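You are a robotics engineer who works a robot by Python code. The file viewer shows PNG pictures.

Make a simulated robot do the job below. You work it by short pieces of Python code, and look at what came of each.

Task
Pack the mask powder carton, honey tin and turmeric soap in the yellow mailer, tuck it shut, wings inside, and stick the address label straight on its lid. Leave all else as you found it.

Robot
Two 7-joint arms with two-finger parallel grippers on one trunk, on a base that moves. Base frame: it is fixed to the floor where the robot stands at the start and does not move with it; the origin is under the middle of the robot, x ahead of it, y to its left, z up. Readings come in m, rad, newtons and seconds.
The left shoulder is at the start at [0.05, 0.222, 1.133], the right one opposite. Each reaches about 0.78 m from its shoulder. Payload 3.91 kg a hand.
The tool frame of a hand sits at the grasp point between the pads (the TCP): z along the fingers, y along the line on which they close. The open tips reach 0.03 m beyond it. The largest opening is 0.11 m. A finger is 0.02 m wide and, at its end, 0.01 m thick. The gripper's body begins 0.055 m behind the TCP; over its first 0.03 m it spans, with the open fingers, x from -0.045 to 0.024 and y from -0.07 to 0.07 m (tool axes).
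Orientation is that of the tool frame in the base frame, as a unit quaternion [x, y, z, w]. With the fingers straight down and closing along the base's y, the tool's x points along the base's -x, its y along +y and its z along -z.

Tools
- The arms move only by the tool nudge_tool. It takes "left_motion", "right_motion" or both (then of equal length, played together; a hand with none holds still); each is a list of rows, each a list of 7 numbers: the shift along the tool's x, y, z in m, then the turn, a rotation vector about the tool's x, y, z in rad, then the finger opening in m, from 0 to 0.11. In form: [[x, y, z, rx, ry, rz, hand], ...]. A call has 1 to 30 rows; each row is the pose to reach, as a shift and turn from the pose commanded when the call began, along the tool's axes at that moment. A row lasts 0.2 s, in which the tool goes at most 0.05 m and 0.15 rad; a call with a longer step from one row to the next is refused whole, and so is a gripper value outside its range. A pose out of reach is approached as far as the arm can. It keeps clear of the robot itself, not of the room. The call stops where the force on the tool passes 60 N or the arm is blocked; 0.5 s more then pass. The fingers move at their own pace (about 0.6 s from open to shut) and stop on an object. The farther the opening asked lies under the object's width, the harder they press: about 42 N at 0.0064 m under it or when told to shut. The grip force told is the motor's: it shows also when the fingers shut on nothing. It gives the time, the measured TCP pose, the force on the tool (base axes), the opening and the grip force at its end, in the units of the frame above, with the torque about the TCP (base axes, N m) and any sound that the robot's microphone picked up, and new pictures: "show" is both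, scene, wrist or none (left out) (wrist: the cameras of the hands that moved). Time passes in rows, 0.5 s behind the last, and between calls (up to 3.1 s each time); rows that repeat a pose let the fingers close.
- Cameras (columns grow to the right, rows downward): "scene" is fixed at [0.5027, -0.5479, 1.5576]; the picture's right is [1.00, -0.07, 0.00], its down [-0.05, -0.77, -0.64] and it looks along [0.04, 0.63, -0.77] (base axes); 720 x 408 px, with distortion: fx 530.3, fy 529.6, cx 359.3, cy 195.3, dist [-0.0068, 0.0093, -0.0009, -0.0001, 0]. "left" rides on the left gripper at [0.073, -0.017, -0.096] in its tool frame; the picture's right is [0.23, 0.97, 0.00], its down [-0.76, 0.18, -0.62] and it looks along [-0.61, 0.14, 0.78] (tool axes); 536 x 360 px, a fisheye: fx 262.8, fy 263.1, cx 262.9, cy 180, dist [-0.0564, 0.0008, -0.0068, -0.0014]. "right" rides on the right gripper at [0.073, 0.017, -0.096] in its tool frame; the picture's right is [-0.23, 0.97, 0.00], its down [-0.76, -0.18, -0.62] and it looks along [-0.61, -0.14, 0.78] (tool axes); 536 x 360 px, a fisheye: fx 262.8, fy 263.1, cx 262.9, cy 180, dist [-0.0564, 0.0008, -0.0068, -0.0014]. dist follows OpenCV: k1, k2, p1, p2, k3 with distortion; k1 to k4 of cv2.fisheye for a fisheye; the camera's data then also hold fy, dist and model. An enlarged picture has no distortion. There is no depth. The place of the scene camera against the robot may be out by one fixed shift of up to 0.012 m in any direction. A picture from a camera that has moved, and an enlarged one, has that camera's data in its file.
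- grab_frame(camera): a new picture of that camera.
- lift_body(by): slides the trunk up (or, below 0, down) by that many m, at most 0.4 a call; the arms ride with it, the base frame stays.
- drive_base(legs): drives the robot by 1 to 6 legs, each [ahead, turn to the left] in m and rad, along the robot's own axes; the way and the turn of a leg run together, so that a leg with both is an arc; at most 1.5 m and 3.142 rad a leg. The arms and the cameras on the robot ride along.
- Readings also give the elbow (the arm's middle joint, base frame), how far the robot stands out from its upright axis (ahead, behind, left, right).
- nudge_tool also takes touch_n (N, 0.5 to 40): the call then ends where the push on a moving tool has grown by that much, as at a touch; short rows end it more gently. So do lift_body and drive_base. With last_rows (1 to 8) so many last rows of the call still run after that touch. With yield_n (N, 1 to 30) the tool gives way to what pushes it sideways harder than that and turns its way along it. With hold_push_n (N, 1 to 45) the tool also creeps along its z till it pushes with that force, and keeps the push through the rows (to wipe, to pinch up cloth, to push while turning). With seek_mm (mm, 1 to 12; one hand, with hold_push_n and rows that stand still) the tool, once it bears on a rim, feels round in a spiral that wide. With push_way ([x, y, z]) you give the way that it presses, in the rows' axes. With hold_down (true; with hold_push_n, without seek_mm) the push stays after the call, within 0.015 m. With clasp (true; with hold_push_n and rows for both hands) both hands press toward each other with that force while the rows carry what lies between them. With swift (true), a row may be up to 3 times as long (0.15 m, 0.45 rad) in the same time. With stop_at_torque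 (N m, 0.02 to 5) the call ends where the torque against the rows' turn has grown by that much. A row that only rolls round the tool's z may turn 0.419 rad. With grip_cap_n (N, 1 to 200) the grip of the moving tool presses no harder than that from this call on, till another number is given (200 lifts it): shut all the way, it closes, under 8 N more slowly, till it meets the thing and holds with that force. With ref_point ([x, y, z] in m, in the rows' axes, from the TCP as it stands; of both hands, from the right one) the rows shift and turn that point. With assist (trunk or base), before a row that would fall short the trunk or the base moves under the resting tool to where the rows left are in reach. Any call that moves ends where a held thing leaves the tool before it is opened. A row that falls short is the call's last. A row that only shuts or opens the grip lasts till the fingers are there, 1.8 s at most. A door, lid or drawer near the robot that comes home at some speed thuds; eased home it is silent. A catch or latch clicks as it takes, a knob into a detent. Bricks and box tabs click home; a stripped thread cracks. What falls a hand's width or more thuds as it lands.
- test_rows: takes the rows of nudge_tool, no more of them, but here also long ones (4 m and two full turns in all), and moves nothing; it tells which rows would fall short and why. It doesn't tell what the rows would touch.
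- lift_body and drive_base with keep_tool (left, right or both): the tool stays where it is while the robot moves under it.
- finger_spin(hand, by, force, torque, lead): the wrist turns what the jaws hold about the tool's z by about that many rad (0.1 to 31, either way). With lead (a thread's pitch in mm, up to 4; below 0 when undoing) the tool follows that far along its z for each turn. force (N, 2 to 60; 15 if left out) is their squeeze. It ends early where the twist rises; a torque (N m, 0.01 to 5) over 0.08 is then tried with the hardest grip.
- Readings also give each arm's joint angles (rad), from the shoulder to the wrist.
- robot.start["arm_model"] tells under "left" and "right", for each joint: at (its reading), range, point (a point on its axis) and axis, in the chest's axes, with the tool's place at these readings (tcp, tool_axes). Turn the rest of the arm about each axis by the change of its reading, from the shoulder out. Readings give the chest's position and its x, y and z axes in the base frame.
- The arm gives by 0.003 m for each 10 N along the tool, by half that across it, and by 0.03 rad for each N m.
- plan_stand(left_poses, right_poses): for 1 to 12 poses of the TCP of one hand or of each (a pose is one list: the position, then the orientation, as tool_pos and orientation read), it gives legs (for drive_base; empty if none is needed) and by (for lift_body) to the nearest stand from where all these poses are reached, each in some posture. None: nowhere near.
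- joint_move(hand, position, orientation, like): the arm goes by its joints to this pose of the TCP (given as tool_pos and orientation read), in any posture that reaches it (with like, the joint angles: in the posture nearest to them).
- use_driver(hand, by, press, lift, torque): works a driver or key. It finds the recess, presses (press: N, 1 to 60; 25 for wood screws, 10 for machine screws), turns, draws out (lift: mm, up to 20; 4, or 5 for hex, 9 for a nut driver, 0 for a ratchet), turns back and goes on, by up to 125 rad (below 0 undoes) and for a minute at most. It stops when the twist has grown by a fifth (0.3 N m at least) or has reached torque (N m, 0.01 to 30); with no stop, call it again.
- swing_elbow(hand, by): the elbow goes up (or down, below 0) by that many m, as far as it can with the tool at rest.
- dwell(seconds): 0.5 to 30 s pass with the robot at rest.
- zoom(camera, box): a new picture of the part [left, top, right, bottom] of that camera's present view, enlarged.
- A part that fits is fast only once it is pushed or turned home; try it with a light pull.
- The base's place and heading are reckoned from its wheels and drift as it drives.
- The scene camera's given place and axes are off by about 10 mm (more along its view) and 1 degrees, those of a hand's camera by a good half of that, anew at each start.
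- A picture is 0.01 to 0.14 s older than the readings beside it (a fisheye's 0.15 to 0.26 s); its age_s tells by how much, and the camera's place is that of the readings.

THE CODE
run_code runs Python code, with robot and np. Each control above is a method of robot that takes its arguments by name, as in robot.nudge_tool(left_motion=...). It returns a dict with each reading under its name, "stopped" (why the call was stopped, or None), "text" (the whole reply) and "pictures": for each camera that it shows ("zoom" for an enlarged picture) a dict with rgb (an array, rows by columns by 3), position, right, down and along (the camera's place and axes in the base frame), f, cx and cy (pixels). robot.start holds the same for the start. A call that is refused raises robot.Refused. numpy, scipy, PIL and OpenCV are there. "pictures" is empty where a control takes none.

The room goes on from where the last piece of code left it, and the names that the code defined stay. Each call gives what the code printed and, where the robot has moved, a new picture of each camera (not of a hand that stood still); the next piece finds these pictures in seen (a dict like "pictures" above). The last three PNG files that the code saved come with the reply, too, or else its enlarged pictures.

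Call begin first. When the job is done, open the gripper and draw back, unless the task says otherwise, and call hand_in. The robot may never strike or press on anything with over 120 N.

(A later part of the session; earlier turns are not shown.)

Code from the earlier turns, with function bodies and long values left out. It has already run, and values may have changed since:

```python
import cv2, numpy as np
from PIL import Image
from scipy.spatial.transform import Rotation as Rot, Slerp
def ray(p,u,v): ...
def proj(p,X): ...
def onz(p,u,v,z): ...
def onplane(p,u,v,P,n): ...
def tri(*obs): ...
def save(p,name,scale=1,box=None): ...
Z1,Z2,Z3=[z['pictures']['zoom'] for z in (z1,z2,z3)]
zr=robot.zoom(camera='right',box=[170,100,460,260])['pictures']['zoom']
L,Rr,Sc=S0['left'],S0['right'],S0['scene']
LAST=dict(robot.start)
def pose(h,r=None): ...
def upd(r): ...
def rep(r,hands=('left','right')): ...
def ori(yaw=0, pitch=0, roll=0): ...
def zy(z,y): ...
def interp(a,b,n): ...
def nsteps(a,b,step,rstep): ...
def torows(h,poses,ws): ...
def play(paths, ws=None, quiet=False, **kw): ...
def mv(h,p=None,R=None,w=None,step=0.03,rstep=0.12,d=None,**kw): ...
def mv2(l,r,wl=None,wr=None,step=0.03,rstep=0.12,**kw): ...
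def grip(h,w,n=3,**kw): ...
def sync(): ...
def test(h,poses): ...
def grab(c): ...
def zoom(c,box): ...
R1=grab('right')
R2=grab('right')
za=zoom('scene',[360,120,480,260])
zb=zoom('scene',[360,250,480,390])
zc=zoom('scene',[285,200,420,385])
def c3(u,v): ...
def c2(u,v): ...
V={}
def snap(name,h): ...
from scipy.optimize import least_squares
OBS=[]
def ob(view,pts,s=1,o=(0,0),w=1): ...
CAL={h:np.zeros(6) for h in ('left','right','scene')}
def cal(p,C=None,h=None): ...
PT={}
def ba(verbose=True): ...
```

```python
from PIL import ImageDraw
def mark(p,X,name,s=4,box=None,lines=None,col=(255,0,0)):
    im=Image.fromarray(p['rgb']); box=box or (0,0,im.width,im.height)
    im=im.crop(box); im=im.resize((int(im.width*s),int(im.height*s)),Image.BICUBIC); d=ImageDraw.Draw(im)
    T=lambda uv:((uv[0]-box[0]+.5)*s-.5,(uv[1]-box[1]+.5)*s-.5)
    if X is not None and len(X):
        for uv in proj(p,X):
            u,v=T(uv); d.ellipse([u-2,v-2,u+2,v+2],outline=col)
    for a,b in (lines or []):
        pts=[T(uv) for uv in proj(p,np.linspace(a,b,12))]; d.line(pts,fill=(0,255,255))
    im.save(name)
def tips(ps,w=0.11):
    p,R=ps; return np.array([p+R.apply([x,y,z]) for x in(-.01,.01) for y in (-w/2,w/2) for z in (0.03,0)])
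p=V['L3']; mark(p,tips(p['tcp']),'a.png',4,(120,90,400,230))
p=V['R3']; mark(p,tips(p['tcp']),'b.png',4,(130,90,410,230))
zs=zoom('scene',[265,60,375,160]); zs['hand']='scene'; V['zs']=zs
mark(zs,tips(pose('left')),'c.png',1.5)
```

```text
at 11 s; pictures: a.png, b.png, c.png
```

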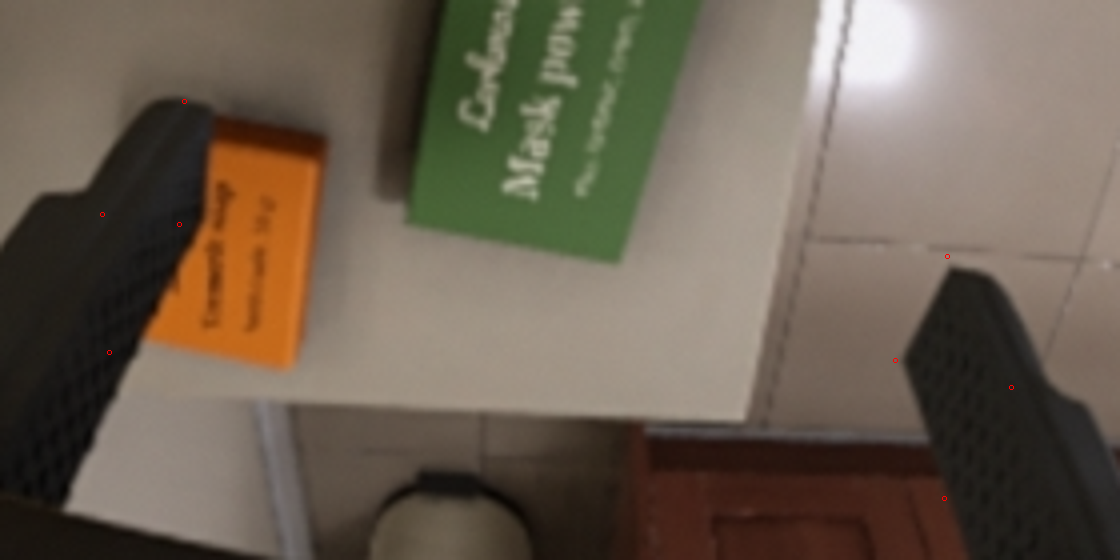

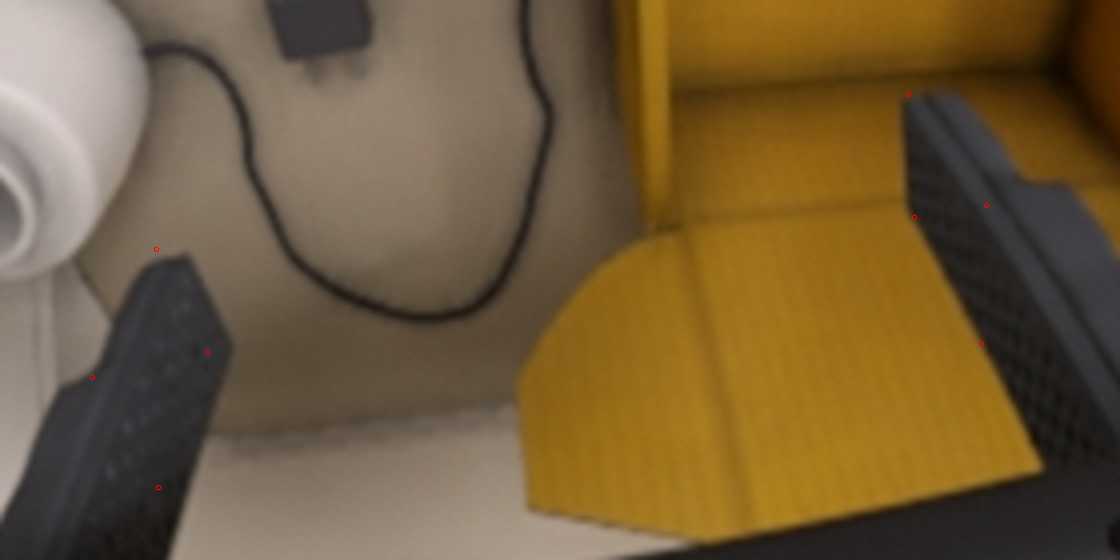

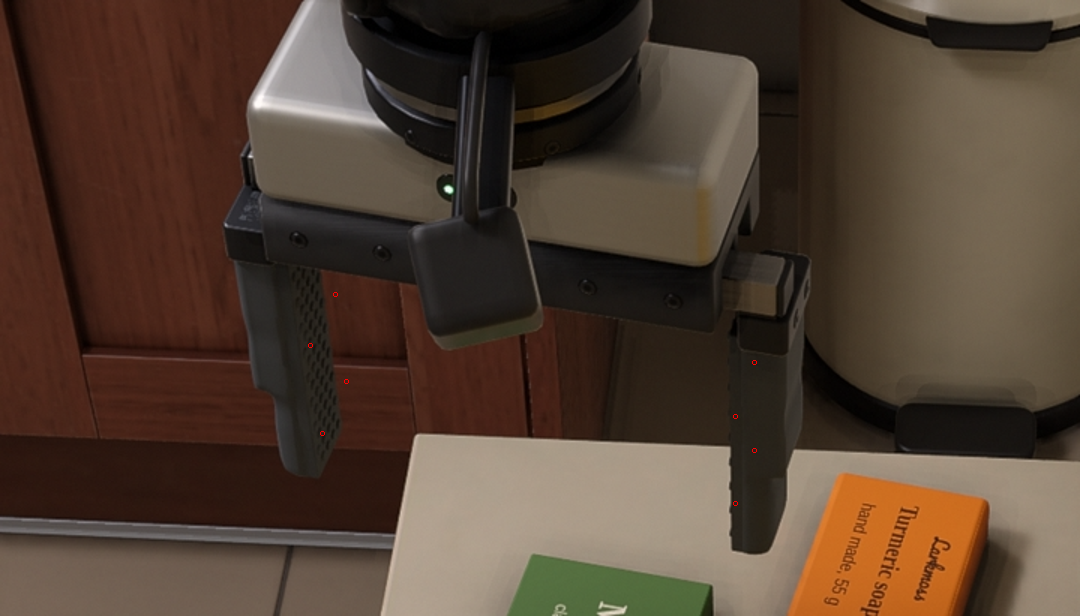

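```python
r=mv('left',[0.487,0.085,0.93],ori(72.7,0),w=0.09); snap('L4','left')
r=mv('left',[0.487,0.085,0.862],step=0.004,touch_n=3)
snap('L5','left')
zs2=zoom('scene',[275,110,395,220]); zs2['hand']='scene'; V['zs2']=zs2
```

```text
left: pos [0.4866 0.0857 0.931 ] z [-0.006 -0.002 -1.   ] y [-0.956  0.294  0.005] F [0.6, -0.1, 0.1] M [-0.02, -0.01, 0.0] w 0.09 g 0.2
  stopped None | left joints allow a turn about the tool's z of: [2.094, -3.84]
  left: pos [0.4859 0.0846 0.8897] z [ 0.001 -0.002 -1.   ] y [-0.956  0.294 -0.002] F [-0.1, 0.0, 1.0] M [0.02, 0.04, 0.03] w 0.09 g 0.0
  stopped stopped in row 12 (left hand): the force on the tool changed by as much as was asked; the commanded pose now lies on the row's line, as far along as the tool got | left joints allow a turn about the tool's z of: [2.094, -3.84] / stopped in row 12 (left hand): the force on the tool changed by as much as was asked; the commanded pose now lies on the row's line, as far along as the tool got
at 15 s; pictures: scene, left, 035_zoom.png
```

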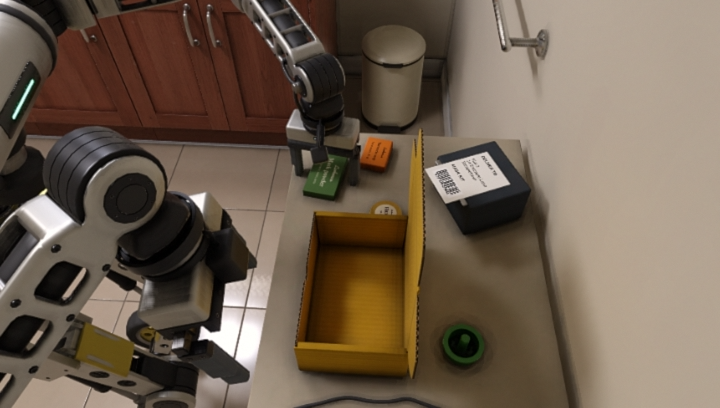

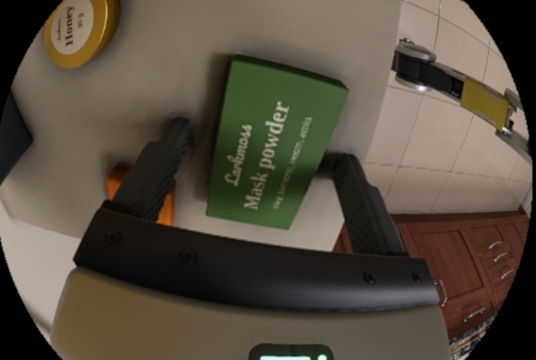

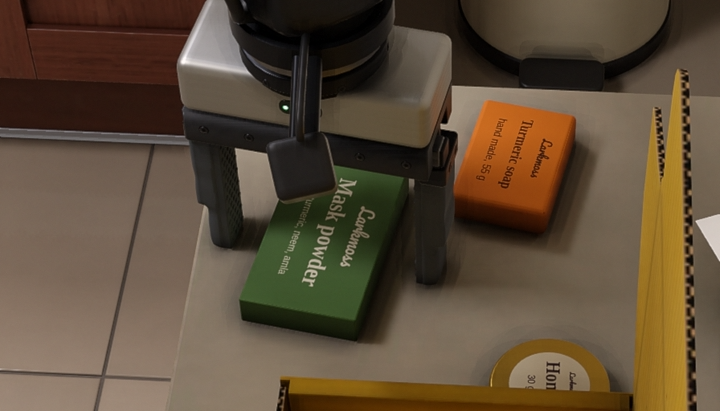

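```python
save(V['L5'],'a.png',3,(30,0,390,240)); save(V['L4'],'b.png',3,(30,0,390,240))
r=mv('left',d=[0,0,0.003],quiet=True)
print(LAST['text'])
```

```text
clock: 15.8
left_tool_pos: [0.487, 0.0857, 0.8925]
left_orientation: [-0.595, 0.804, -0.001, 0.0]
left_ft_force: [0.5, 0.2, -0.4]
left_moment: [0.01, -0.01, 0.02]
left_gripper_width: 0.09
left_grasp_force: 0.0
left_joint angles: [1.618, 0.405, -1.805, 1.478, -1.504, 1.36, -0.808]
left_elbow: [0.3292, 0.3231, 1.1409]
right_tool_pos: [0.3994, -0.2998, 1.1205]
right_orientation: [-0.001, 0.991, 0.001, 0.131]
right_ft_force: [0.2, 0.1, -0.2]
right_moment: [0.0, 0.01, 0.02]
right_gripper_width: 0.1098
right_grasp_force: 0.1
right_joint angles: [1.909, 1.187, -1.36, 1.983, -1.428, 1.813, -2.325]
right_elbow: [0.172, -0.4909, 1.1807]
left joints allow a turn about the tool's z of: [2.094, -3.84]
trunk travel left (down, up): [-0.376, 0.106]
robot x, y, heading: [-0.0034, -0.0002, 0.002]
stands out: [0.547, 0.293, 0.389, 0.556]
chest position: [0.0002, 0.001, 1.1333]
chest axes: [[1.0, 0.0, 0.0001], [0.0, 1.0, 0.0], [-0.0001, 0.0, 1.0]]
at 16 s; pictures: scene, left, a.png, b.png
```

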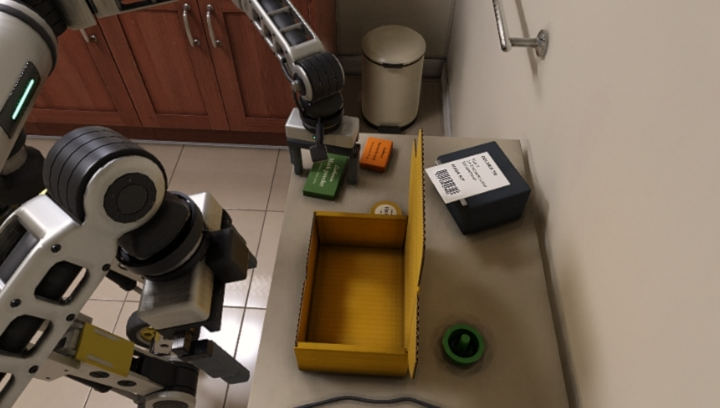

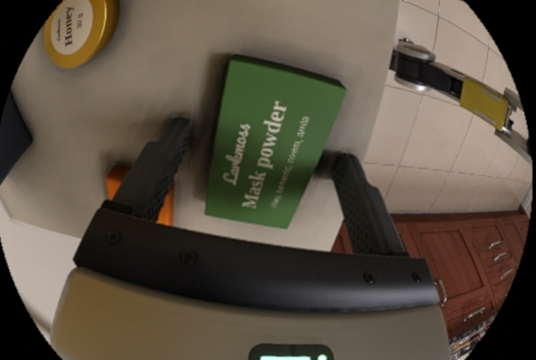

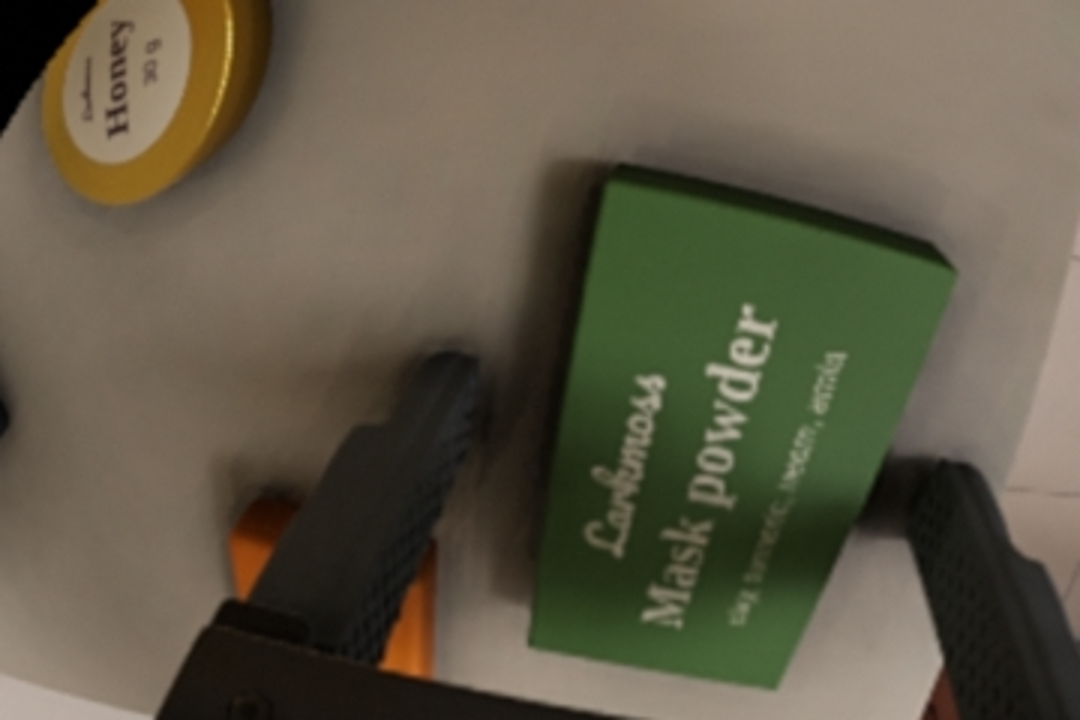

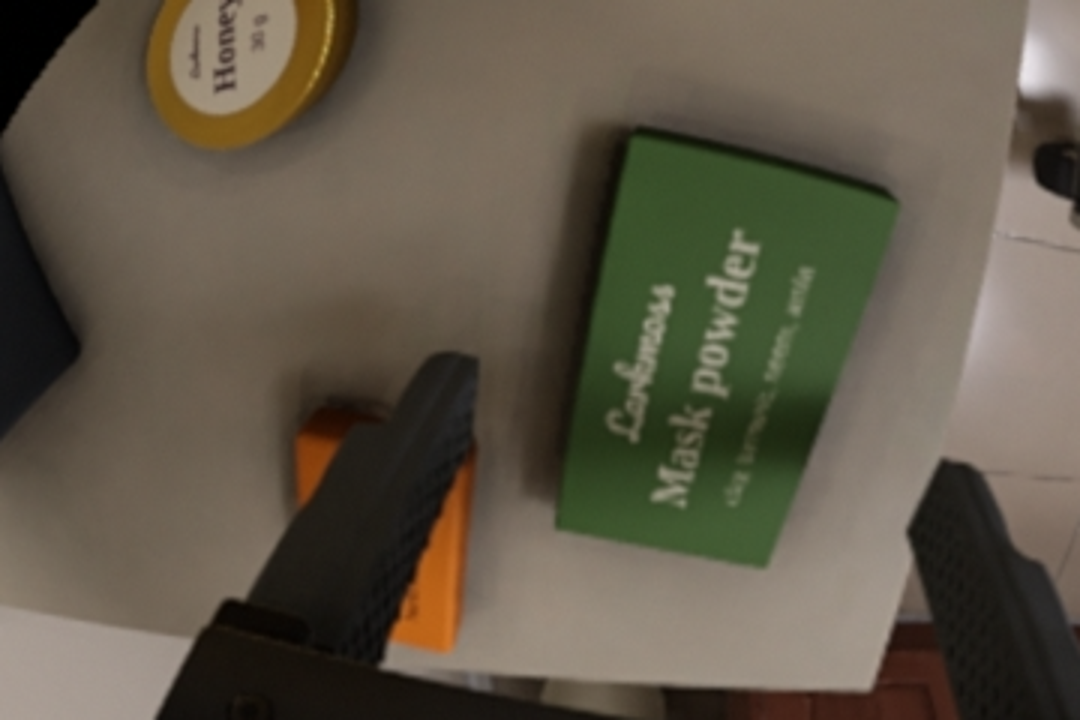

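```python
ob('L5',dict(mA=(777,689),mB=(529,644),mC=(606,182),mD=(958,274),mCb=(620,163),mDb=(932,244)),3,(30,0))
ob('L4',dict(mA=(767,568),mB=(556,527),mC=(631,135),mD=(899,205),tc=(871,691),sA=(452,651)),3,(30,0))
ob('zs2',dict(mC=(355,320),mD=(240,299),mCb=(354,340),mDb=(243,319)),w=0.4)
KN=[]  # view, tool point, tcp pose, u, v, w
def kn(view,ps,items,s=1,o=(0,0),w=1,gw=0.11):
    for (sx,sy),(u,v) in items: KN.append((view,ps,sx,sy,gw,o[0]+(u+.5)/s-.5,o[1]+(v+.5)/s-.5,w))
kn('L3',V['L3']['tcp'],[((1,-1),(213,108)),((-1,-1),(203,213)),((1,1),(952,268)),((-1,1),(905,360))],4,(120,90))
kn('R3',V['R3']['tcp'],[((1,-1),(188,255)),((-1,-1),(233,345)),((1,1),(903,103)),((-1,1),(909,212))],4,(130,90))
kn('zs',V['L3']['tcp'],[((1,1),(320,476)),((-1,1),(340,428)),((1,-1),(732,550))],1.5,w=0.3)
ZT=0.8897; TIP=np.array([0.03,0.009,0.0])
ONTAB={'tc','mCb','mDb'}
def ba(verbose=True,show=None):
    global TIP
    names=sorted({o[1] for o in OBS if sum(x[1]==o[1] for x in OBS)>1})
    X0=[tri(*[(cal(V[o[0]]),o[2],o[3]) for o in OBS if o[1]==n])[0] for n in names]
    O=[o for o in OBS if o[1] in names]; views=sorted({o[0] for o in O})
    wv=[v for v in views if V[v]['hand']!='scene']
    idx={v:[i for i,o in enumerate(O) if o[0]==v] for v in views}
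    pi=np.array([names.index(o[1]) for o in O]); uv=np.array([o[2:4] for o in O]); w=np.array([o[4] for o in O])
    sig=np.array([.004,.004,.006]+[.008]*3+[.004,.004,.006]+[.008]*3+[.009,.009,.015]+[.014]*3)
    nv=len(wv)*6; sv=np.tile([.0007]*3+[.002]*3,len(wv)); it=[names.index(n) for n in ONTAB if n in names]
    def res(x,full=True):
        C=dict(left=x[:6],right=x[6:12],scene=x[12:18]); T=x[18:21]; dv=x[21:21+nv].reshape(-1,6); X=x[21+nv:].reshape(-1,3); e=np.zeros((len(O),2))
        for v in views:
            h=V[v]['hand']; c={h:C[h]+(dv[wv.index(v)] if v in wv else 0)}
            e[idx[v]]=proj(cal(V[v],c),X[pi[idx[v]]])-uv[idx[v]]
        k=np.array([(proj(cal(V[v],C),ps[0]+ps[1].apply([sx*T[1],sy*(gw/2+T[2]),T[0]]))[0]-[u,vv])*ww for v,ps,sx,sy,gw,u,vv,ww in KN])
        if not full: return e*w[:,None],k
        return np.r_[(e*w[:,None]).ravel()/0.7,k.ravel()/0.7,x[:18]/sig,(T-[.03,.009,0])/[.003,.001,.0007],dv.ravel()/sv,(X[it,2]-(ZT-T[0]))/0.001]
    s=least_squares(res,np.r_[CAL['left'],CAL['right'],CAL['scene'],TIP,np.zeros(nv),np.ravel(X0)],loss='soft_l1',x_scale=0.01,max_nfev=25)
    x=s.x; CAL.update(left=x[:6],right=x[6:12],scene=x[12:18]); TIP=x[18:21]
    e,k=res(x,False)
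    for n,X in zip(names,x[21+nv:].reshape(-1,3)): PT[n]=X
    if verbose:
        print(CAL,'TIP',TIP,'rms',np.sqrt((e**2).mean()),'k',np.abs(k).max())
        for o,ee in zip(O,e):
            if np.linalg.norm(ee)>1.5: print('  big',o[:2],ee)
        for n in names:
            if show is None or n in show: print(n,PT[n])
ba()
r=grip('left',0.0,n=6,grip_cap_n=15)
r=mv('left',d=[0,0,0.13])
```

```text
{'left': array([-0.002 ,  0.0001, -0.0077, -0.0067, -0.0019, -0.0111]), 'right': array([-0.0032,  0.0015, -0.0116, -0.0044,  0.0044,  0.0142]), 'scene': array([ 0.0073, -0.0065, -0.0136,  0.0053, -0.006 , -0.004 ])} TIP [0.029  0.0093 0.0011] rms 0.5859445836667818 k 1.1810980001264397
  big ('L2', 'sD') [0.5934 1.4509]
  big ('L1', 'sC') [-1.755  -0.2508]
  big ('L0', 'sD') [-0.8014 -1.9851]
  big ('R1', 'mB') [-1.5808 -0.2013]
  big ('zr', 'tc') [4.6102 0.655 ]
bFL [ 0.4696 -0.0516  0.9379]
bFR [ 0.4433 -0.2665  0.9371]
hL [ 0.6387 -0.0722  0.9263]
hR [ 0.5828 -0.2726  0.9431]
lA [0.6497 0.027  0.9361]
lidL [ 0.6107 -0.0804  1.0769]
lidR [ 0.5873 -0.2731  1.077 ]
mA [0.4749 0.1392 0.877 ]
mB [0.5278 0.1232 0.8764]
mC [0.4991 0.029  0.8752]
mCb [0.4985 0.0291 0.861 ]
mD [0.446  0.0453 0.8757]
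mDb [0.4462 0.0452 0.8608]
sA [0.5689 0.1671 0.8773]
sB [0.6128 0.1546 0.8766]
sC [0.5924 0.0888 0.8749]
sD [0.5474 0.1027 0.8751]
tc [0.4384 0.21   0.8607]
tin [ 0.5825 -0.013   0.8782]
wLt [ 0.6194 -0.0154  1.046 ]
wRl [ 0.5801 -0.3393  1.0001]
wRt [ 0.5802 -0.3396  1.0455]
  left: pos [0.487  0.0858 0.8926] z [ 0.  0. -1.] y [-0.954  0.299  0.   ] F [0.3, 0.8, -1.1] M [-0.03, 0.01, 0.0] w 0.0554 g 12.2
  stopped None | left joints allow a turn about the tool's z of: [2.094, -3.84]
  left: pos [0.4874 0.0867 1.0232] z [ 0.001 -0.002 -1.   ] y [-0.954  0.299 -0.002] F [-0.4, 0.3, 0.0] M [-0.01, 0.01, 0.03] w 0.0554 g 12.4
  stopped None | left joints allow a turn about the tool's z of: [2.094, -4.189]
at 21 s; pictures: scene, left
```

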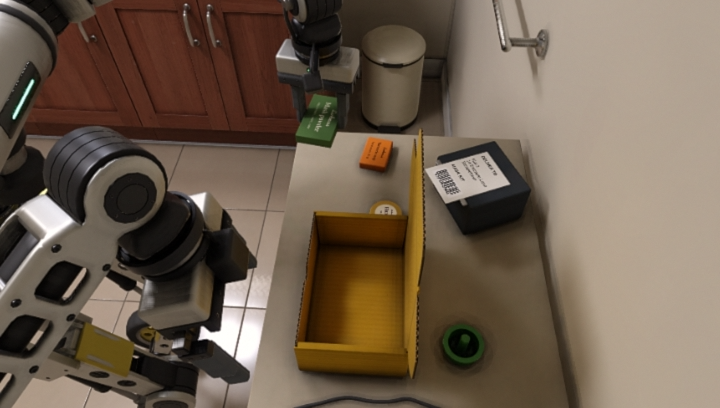

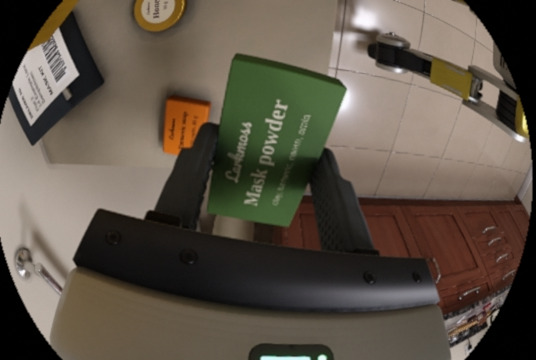

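```python
BO=np.array([0.4565,-0.159,0.8607]); BY=-7.0
def B(u,v,z=0):
    return BO+Rot.from_euler('z',BY,degrees=True).apply([u,v,z])
def toB(X):
    return Rot.from_euler('z',-BY,degrees=True).apply(np.array(X)-BO)
for n in ('bFL','bFR','lidL','lidR','wLt','wRt','wRl','hR','tin','lA'): print(n,toB(PT[n]))
r=mv('right',[0.33,-0.43,1.12],ori(0,0))
test('left',[(B(0.07,-0.04,0.16),ori(BY)),(B(0.07,-0.04,0.035),ori(BY))])
```

```text
bFL [-0.0001  0.1082  0.0772]
bFR [-0.     -0.1083  0.0764]
lidL [0.1434 0.0968 0.2162]
lidR [ 0.1438 -0.0973  0.2163]
wLt [0.1442 0.1624 0.1853]
wRt [ 0.1447 -0.1642  0.1848]
wRl [ 0.1446 -0.1639  0.1394]
hR [ 0.1393 -0.0974  0.0824]
tin [0.1073 0.1603 0.0175]
lA [0.1691 0.2082 0.0754]
  right: pos [ 0.3292 -0.4313  1.1212] z [ 0.006  0.006 -1.   ] y [0.002 1.    0.006] F [0.2, 1.1, -0.1] M [0.03, 0.01, -0.01] w 0.1098 g 0.1
  stopped None | right joints allow a turn about the tool's z of: [5.76, -0.175]
left hand would fall short: row 1, 2 (row 1: joint 2 at its end (1 is at the shoulder); short by 0.087 m and 0.401 rad; no clear posture reaches the last pose from here; with assist the robot looks for a place from which the rows are in reach)
at 23 s; pictures: scene, right
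```

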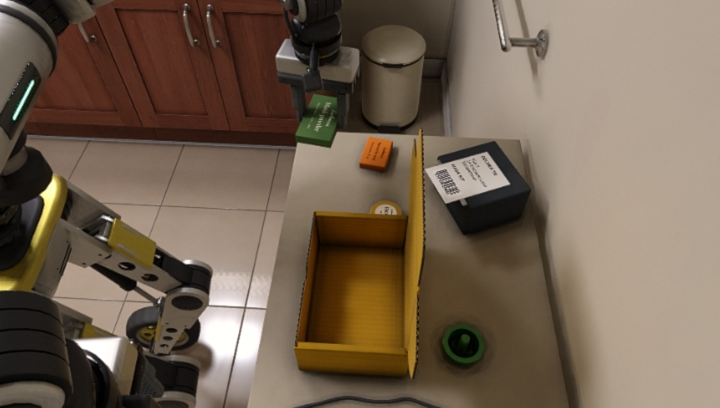

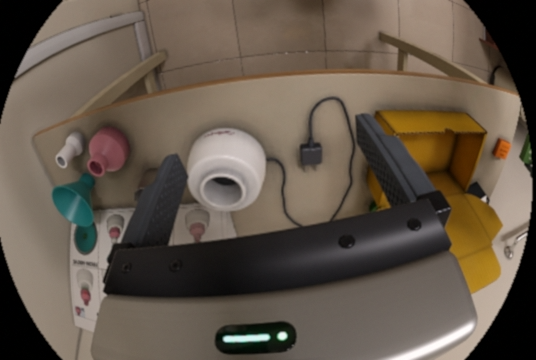

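```python
Scc=cal(V['Sc'])
print('table edge',onz(Scc,247,407,0.86),onz(Scc,299,131,0.86),'back',onz(Scc,522,141,.86),onz(Scc,570,405,.86))
print('wheel',onz(Scc,203,330,0.09),onz(Scc,165,330,0.09),onz(Scc,209,303,0.3))
print('leg foot',onz(cal(V['R0']),331,45,0.0),onz(cal(V['L2']),60+655/3,58/3,0.0))
p=snap('R4','right'); print('legs R4',onz(cal(p),380,35,0),onz(cal(p),165,55,0))
print('wheel L3',onz(cal(V['L3']),367,54,0.09),onz(cal(V['L3']),393,38,0.09))
def PQ(p,R): return [*map(float,p),*map(float,R.as_quat())]
r=robot.plan_stand(left_poses=[PQ(B(0.07,-0.04,0.16),ori(BY)),PQ(B(0.07,-0.04,0.035),ori(BY)),PQ([0.58,0.128,0.892],ori(BY)),PQ(B(0.17,0.14,0.2),ori(BY))],right_poses=[PQ(B(0.17,-0.14,0.2),ori(BY)),PQ(B(0.17,0,0.24),ori(BY))])
print(r['text'])
```

```text
table edge [ 0.3747 -0.3127  0.86  ] [0.436 0.21  0.86 ] back [0.8616 0.1561 0.86  ] [ 0.7987 -0.3357  0.86  ]
wheel [0.0795 0.182  0.09  ] [-0.0346  0.1888  0.09  ] [0.1465 0.1555 0.3   ]
leg foot [0.4743 0.1502 0.    ] [0.4672 0.1533 0.    ]
legs R4 [0.4761 0.1442 0.    ] [ 0.3487 -0.9023  0.    ]
wheel L3 [0.0737 0.1766 0.09  ] [-0.0439  0.0901  0.09  ]
legs: [[0.0, -0.321], [0.2372, 0.0], [0.0, 0.321]]
by: 0.0
at 23 s; pictures: scene
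```

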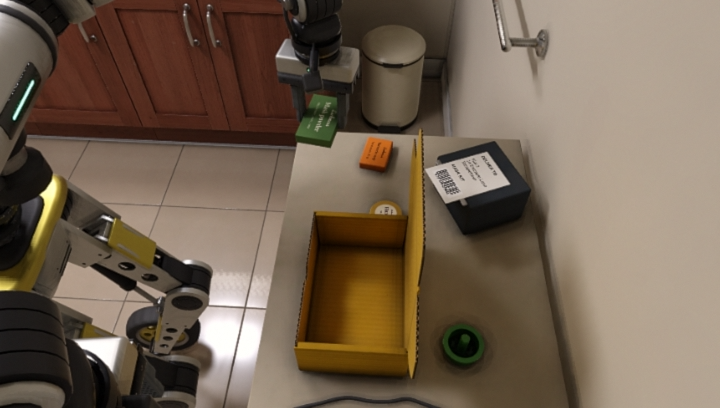

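```python
test('left',[(np.array([0.28,0.2,1.10]),ori(20))]); test('right',[(np.array([0.28,-0.2,1.12]),ori(0))])
r=mv('left',d=[0,0,0.05],quiet=True)
r=mv2(([0.28,0.2,1.10],ori(20)),([0.28,-0.2,1.12],ori(0)))
print(LAST['stands out'],LAST['left_elbow'],LAST['right_elbow'])
```

```text
every row is in reach
every row is in reach
  left: pos [0.2817 0.1992 1.1009] z [-0.002  0.002 -1.   ] y [-0.335  0.942  0.002] F [0.5, -0.3, -0.4] M [-0.02, 0.01, 0.01] w 0.0554 g 12.6
  right: pos [ 0.2787 -0.1998  1.1221] z [ 0.006  0.002 -1.   ] y [0.002 1.    0.002] F [0.3, -0.7, 0.0] M [0.07, 0.04, 0.0] w 0.1098 g 0.1
  stopped None | left joints allow a turn about the tool's z of: [1.571, -4.712] / right joints allow a turn about the tool's z of: [5.061, -1.047]
[0.33, 0.293, 0.527, 0.525] [0.2053, 0.4638, 1.2075] [0.1537, -0.4603, 1.2793]
at 26 s; pictures: scene, right, left
```

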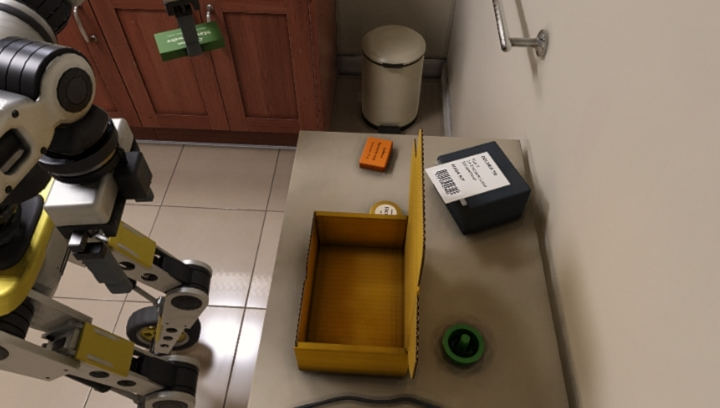

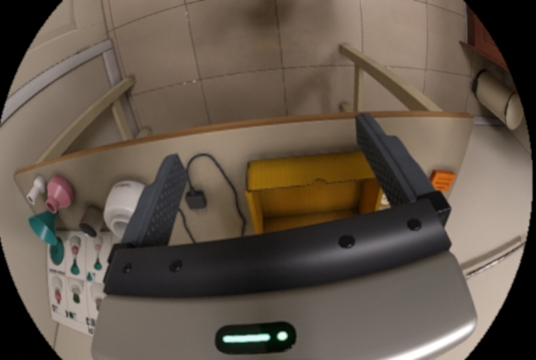

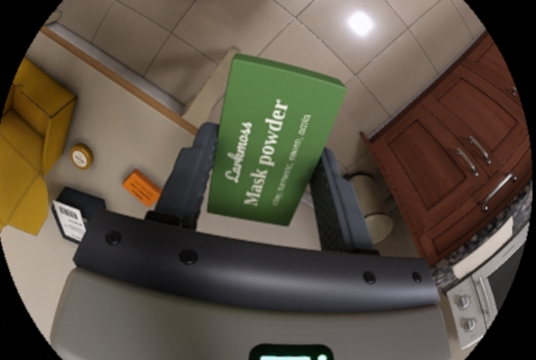

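```python
r=robot.drive_base(legs=[[0,-0.667],[0.158,0],[0,0.543]]); upd(r); sync(); print(r['text'])
```

```text
clock: 30.5
left_tool_pos: [0.429, 0.0679, 1.101]
left_orientation: [-0.113, 0.994, 0.002, -0.002]
left_ft_force: [0.1, 0.8, -0.5]
left_moment: [0.01, -0.01, 0.02]
left_gripper_width: 0.0554
left_grasp_force: 12.6
left_joint angles: [2.0, 1.018, -1.386, 2.274, -1.025, 1.829, -1.447]
left_elbow: [0.3862, 0.3385, 1.2095]
right_tool_pos: [0.3781, -0.3296, 1.1206]
right_orientation: [0.06, 0.998, 0.001, 0.002]
right_ft_force: [-0.4, 0.9, 0.4]
right_moment: [-0.03, 0.02, -0.04]
right_gripper_width: 0.1098
right_grasp_force: 0.1
right_joint angles: [2.573, 0.983, -1.957, 2.246, -0.873, 1.623, -1.965]
right_elbow: [0.2237, -0.5725, 1.2806]
trunk travel left (down, up): [-0.375, 0.107]
robot x, y, heading: [0.1292, -0.1003, -0.113]
stands out: [0.33, 0.293, 0.527, 0.525]
chest position: [0.1254, -0.0981, 1.133]
chest axes: [[0.9929, -0.1186, 0.0], [0.1186, 0.9929, 0.0002], [0.0, -0.0002, 1.0]]
at 30 s; pictures: scene, right, left
```

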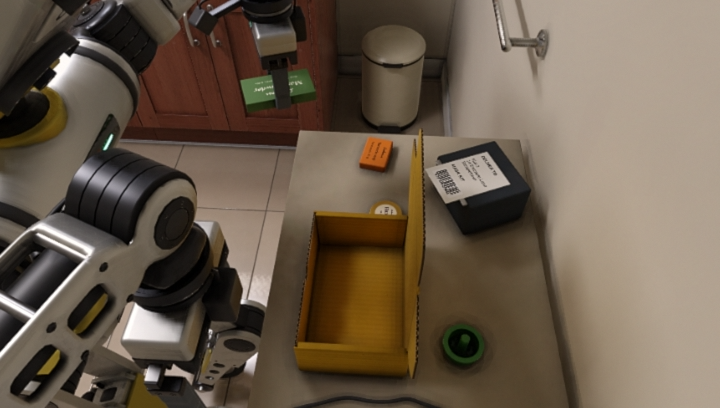

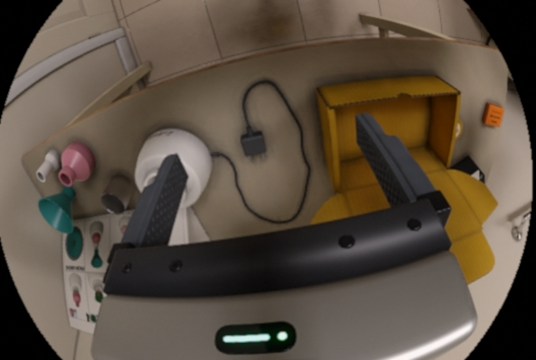

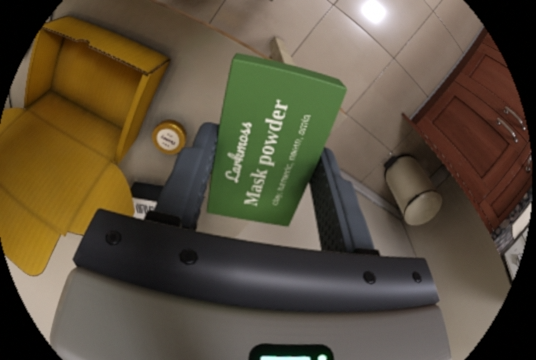

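```python
BL,BW,BH=0.1082,0.141,0.077
def boxlines():
    L=[]
    for z in (0,BH):
        c=[B(0,BL,z),B(BW,BL,z),B(BW,-BL,z),B(0,-BL,z)]
        L+=[(c[i],c[(i+1)%4]) for i in range(4)]
    for u in (0,BW):
        for v in (BL,-BL): L.append((B(u,v,0),B(u,v,BH)))
    return L
p=snap('L6','left'); q=snap('R6','right')
pts=[PT[n] for n in ('tin','wLt','lidL','lidR','wRt','sA','sB','sC','sD','tc')]
mark(cal(p),pts,'a.png',4,(0,0,240,280),boxlines())
mark(cal(q),pts,'b.png',4,(290,50,536,290),boxlines())
```

```text
at 30 s; pictures: a.png, b.png
```

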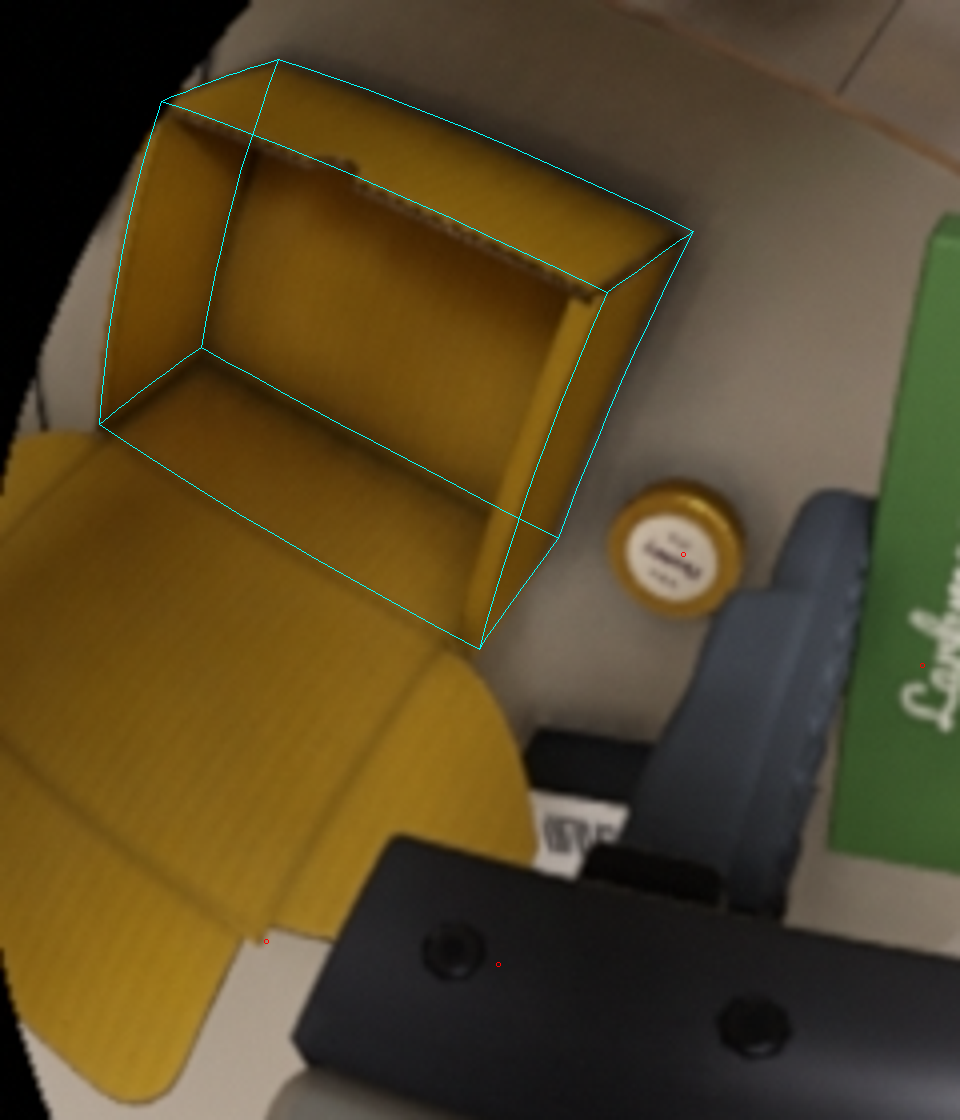

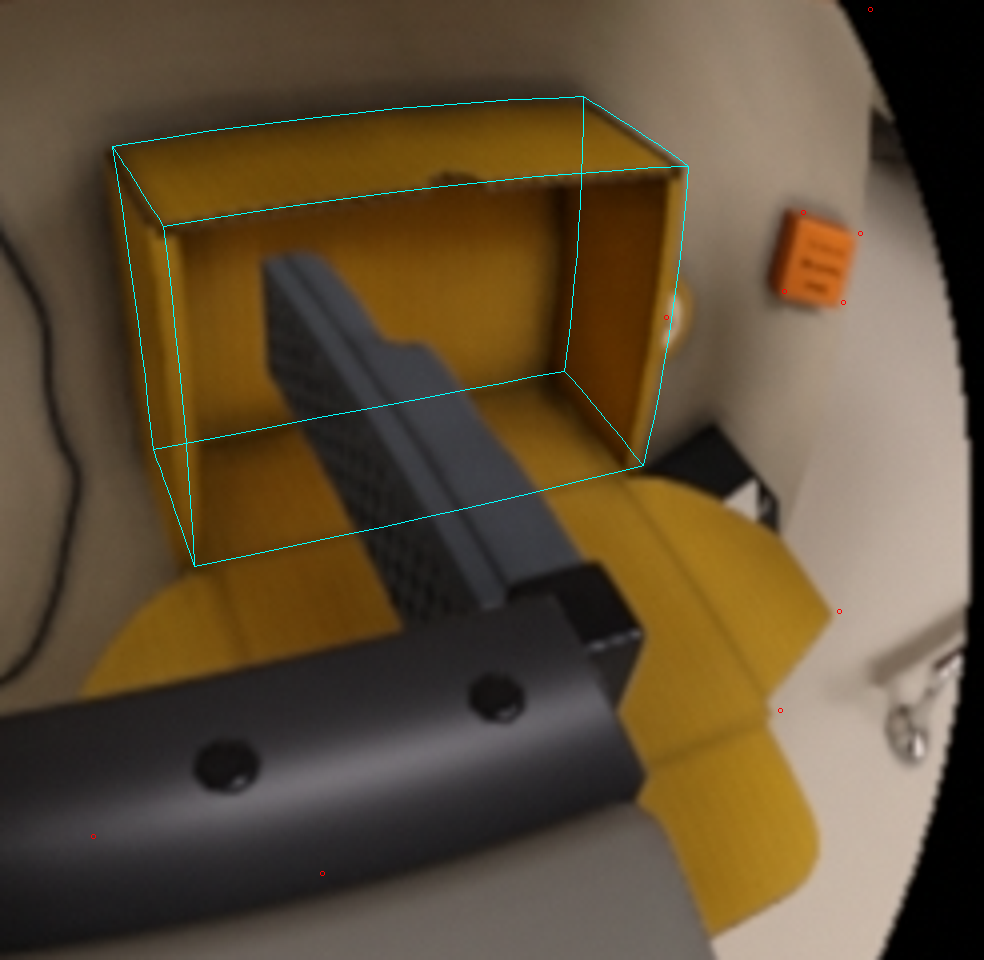

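```python
def redo_frame(newobs):
    global BO,BY,KN
    c0=B(0.07,0,0)
    def T(x,X): return c0+Rot.from_euler('z',x[2]).apply(np.array(X)-c0)+[x[0],x[1],0]
    def res(x): return np.concatenate([proj(cal(V[v]),T(x,PT[n]))[0]-[u,w] for v,n,u,w in newobs])
    s=least_squares(res,np.zeros(3),loss='soft_l1',x_scale=0.01); x=s.x; print('drift',x,res(x).round(1))
    Rz=Rot.from_euler('z',x[2]); nv={o[0] for o in newobs}
    for n in PT: PT[n]=T(x,PT[n])
    for n,p in V.items():
        if p['hand']!='scene' and n not in nv:
            q=dict(p); q['position']=T(x,p['position'])
            for k in ('right','down','along'): q[k]=Rz.apply(p[k])
            if 'tcp' in p: q['tcp']=(T(x,p['tcp'][0]),Rz*p['tcp'][1])
            V[n]=q
    KN=[(k[0],(T(x,k[1][0]),Rz*k[1][1]),*k[2:]) for k in KN]
    s0=V['Sc']; s1=cal(s0); M=np.stack([s0['right'],s0['down'],s0['along']],1); U,_,Vt=np.linalg.svd(M); M=U@Vt
    M1=Rz.as_matrix()@np.stack([s1['right'],s1['down'],s1['along']],1)
    CAL['scene']=np.r_[M.T@(T(x,s1['position'])-s0['position']),Rot.from_matrix(M.T@M1).as_rotvec()]
    BO=T(x,BO); BY=BY+np.degrees(x[2])
def px(u,v,s=1,o=(0,0)): return o[0]+(u+.5)/s-.5,o[1]+(v+.5)/s-.5
no=[('L6',n,*px(u,v,4)) for n,(u,v) in dict(tin=(671,559),bFL=(596,297),lidL=(260,945),bFR=(160,108)).items()]
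no+=[('R6',n,*px(u,v,4,(290,50))) for n,(u,v) in dict(bFL=(683,172),bFR=(153,231),wLt=(832,616),lidL=(769,718),sA=(855,233),sB=(838,308)).items()]
redo_frame(no); print(BO,BY)
r=mv('right',[0.36,-0.42,1.12],ori(BY),quiet=True)
test('left',[(B(0.07,-0.04,0.16),ori(BY)),(B(0.07,-0.04,0.035),ori(BY))])
```

```text
drift [ 0.0021 -0.0033 -0.0023] [ 0.6 -0.6 -0.2 -0.  -0.4 -0.9 -0.7 -0.6  0.2  0.2  0.4  0.7  0.2  0.6  1.   0.   0.7  1.4  0.5 -0. ]
[ 0.4586 -0.1622  0.8607] -7.133604471113042
every row is in reach
at 32 s; pictures: scene, right
```

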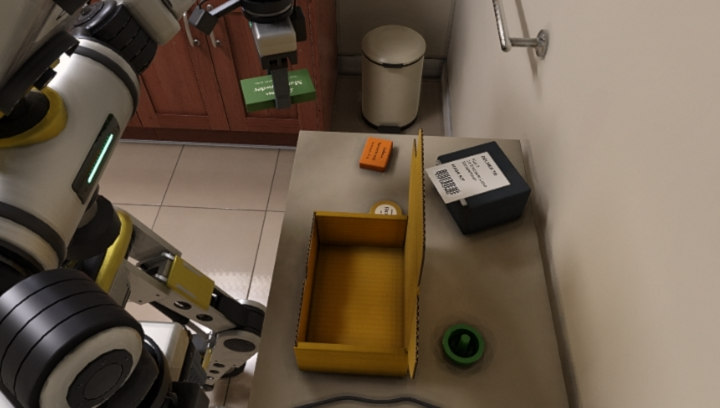

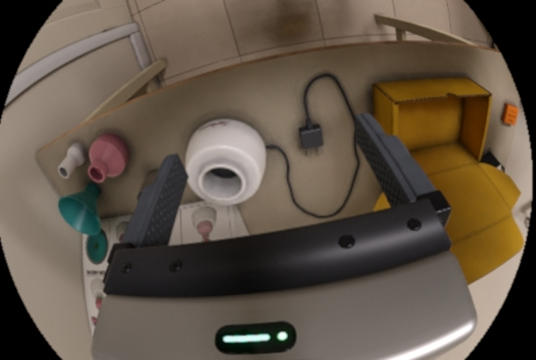

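```python
r=mv('left',B(0.05,0.05,0.19),ori(BY),quiet=True)
r=mv('left',B(0.073,-0.038,0.125),ori(BY))
print(LAST['left_joint angles'],toB(LAST['left_elbow']))
z=zoom('scene',[250,130,470,390])
```

```text
left: pos [ 0.5264 -0.2104  0.9855] z [-0.002  0.    -1.   ] y [ 0.124  0.992 -0.   ] F [-0.8, -0.4, -1.1] M [0.01, -0.03, 0.01] w 0.0554 g 12.6
  stopped None | left joints allow a turn about the tool's z of: [1.222, -5.236]
[1.71, 0.049, -1.602, 1.459, -1.428, 1.562, -1.74] [0.01   0.2421 0.3148]
at 35 s; pictures: scene, left, 062_zoom.png
```

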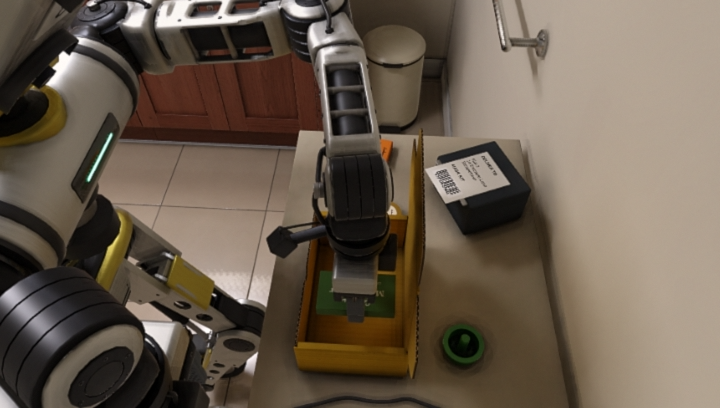

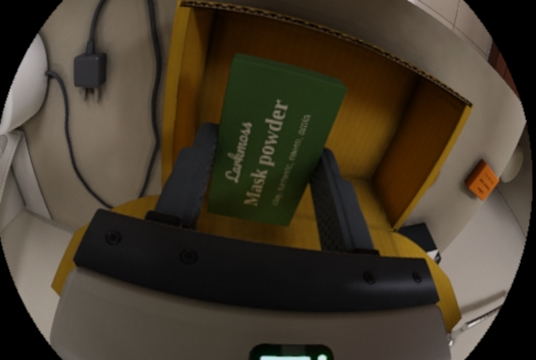

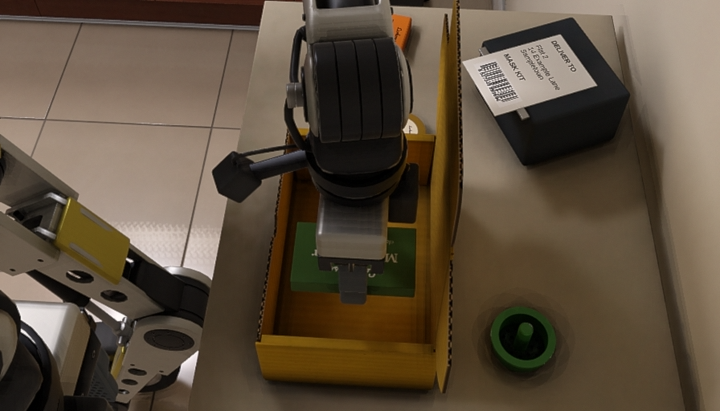

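```python
r=mv('left',B(0.073,-0.038,0.048),step=0.015,quiet=True)
r=mv('left',B(0.073,-0.038,0.028),step=0.002,touch_n=2.5); print(toB(pose('left')[0]))
if toB(pose('left')[0])[2]<0.04:
    r=grip('left',0.067,n=4,quiet=True)
    r=mv('left',B(0.073,-0.038,0.14),step=0.02)
    snap('L7','left'); mark(cal(V['L7']),None,'a.png',2.5,(80,0,500,260),boxlines())
```

```text
left: pos [ 0.5277 -0.2112  0.8966] z [-0.    -0.002 -1.   ] y [ 0.124  0.992 -0.002] F [-0.2, 0.6, -0.4] M [0.02, -0.01, 0.0] w 0.0554 g 12.6
  stopped stopped in row 8 (left hand): the force on the tool changed by as much as was asked; the commanded pose now lies on the row's line, as far along as the tool got | left joints allow a turn about the tool's z of: [1.222, -4.712] / stopped in row 8 (left hand): the force on the tool changed by as much as was asked; the commanded pose now lies on the row's line, as far along as the tool got
[ 0.0746 -0.0401  0.0359]
  left: pos [ 0.5256 -0.2072  1.0016] z [-0.    -0.002 -1.   ] y [ 0.124  0.992 -0.002] F [-0.4, -0.4, 0.2] M [-0.01, -0.04, 0.0] w 0.0672 g 0.0
  stopped None | left joints allow a turn about the tool's z of: [1.222, -5.236]
at 41 s; pictures: scene, left, a.png
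```

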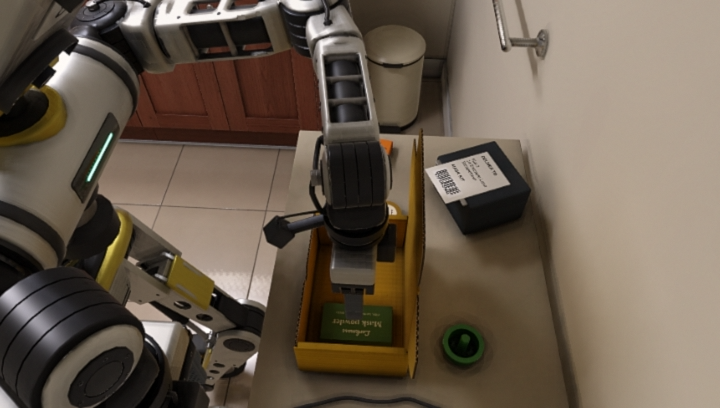

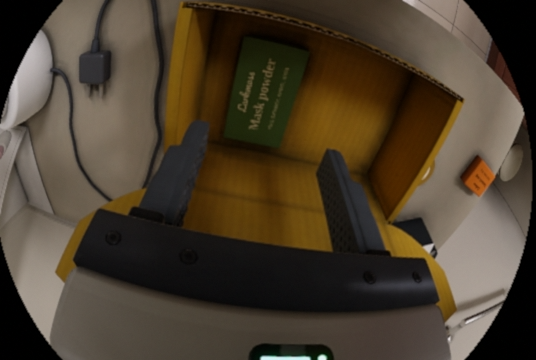

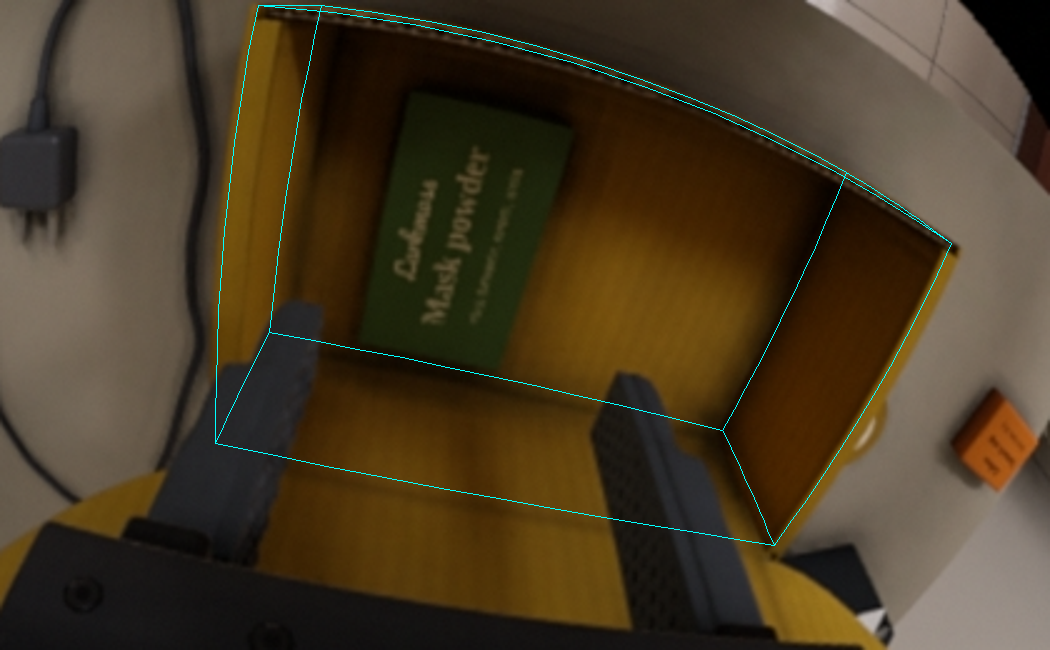

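```python
print(toB(PT['tin']))
Rt=ori(BY,12); zt=Rt.apply([0,0,1])
tinc=toB(PT['tin']); 
gp=B(tinc[0]-0.005,tinc[1],0.034)
r=mv('left',B(0.07,0.0,0.15),quiet=True)
r=mv('left',gp-zt*0.11,Rt,w=0.062,quiet=True)
r=mv('left',gp-zt*0.045,Rt,step=0.015)
p=snap('L8','left'); mark(cal(p),[PT['tin']],'a.png',2.5,(60,0,480,260),boxlines())
z=zoom('scene',[300,100,460,260])
```

```text
[0.1073 0.1603 0.0175]
  left: pos [ 0.5707 -0.0133  0.9378] z [ 0.207 -0.029 -0.978] y [ 0.129  0.992 -0.002] F [0.3, 0.0, 0.1] M [-0.01, 0.0, 0.01] w 0.0625 g 0.1
  stopped None | left joints allow a turn about the tool's z of: [1.047, -4.887]
at 46 s; pictures: scene, left, a.png
```

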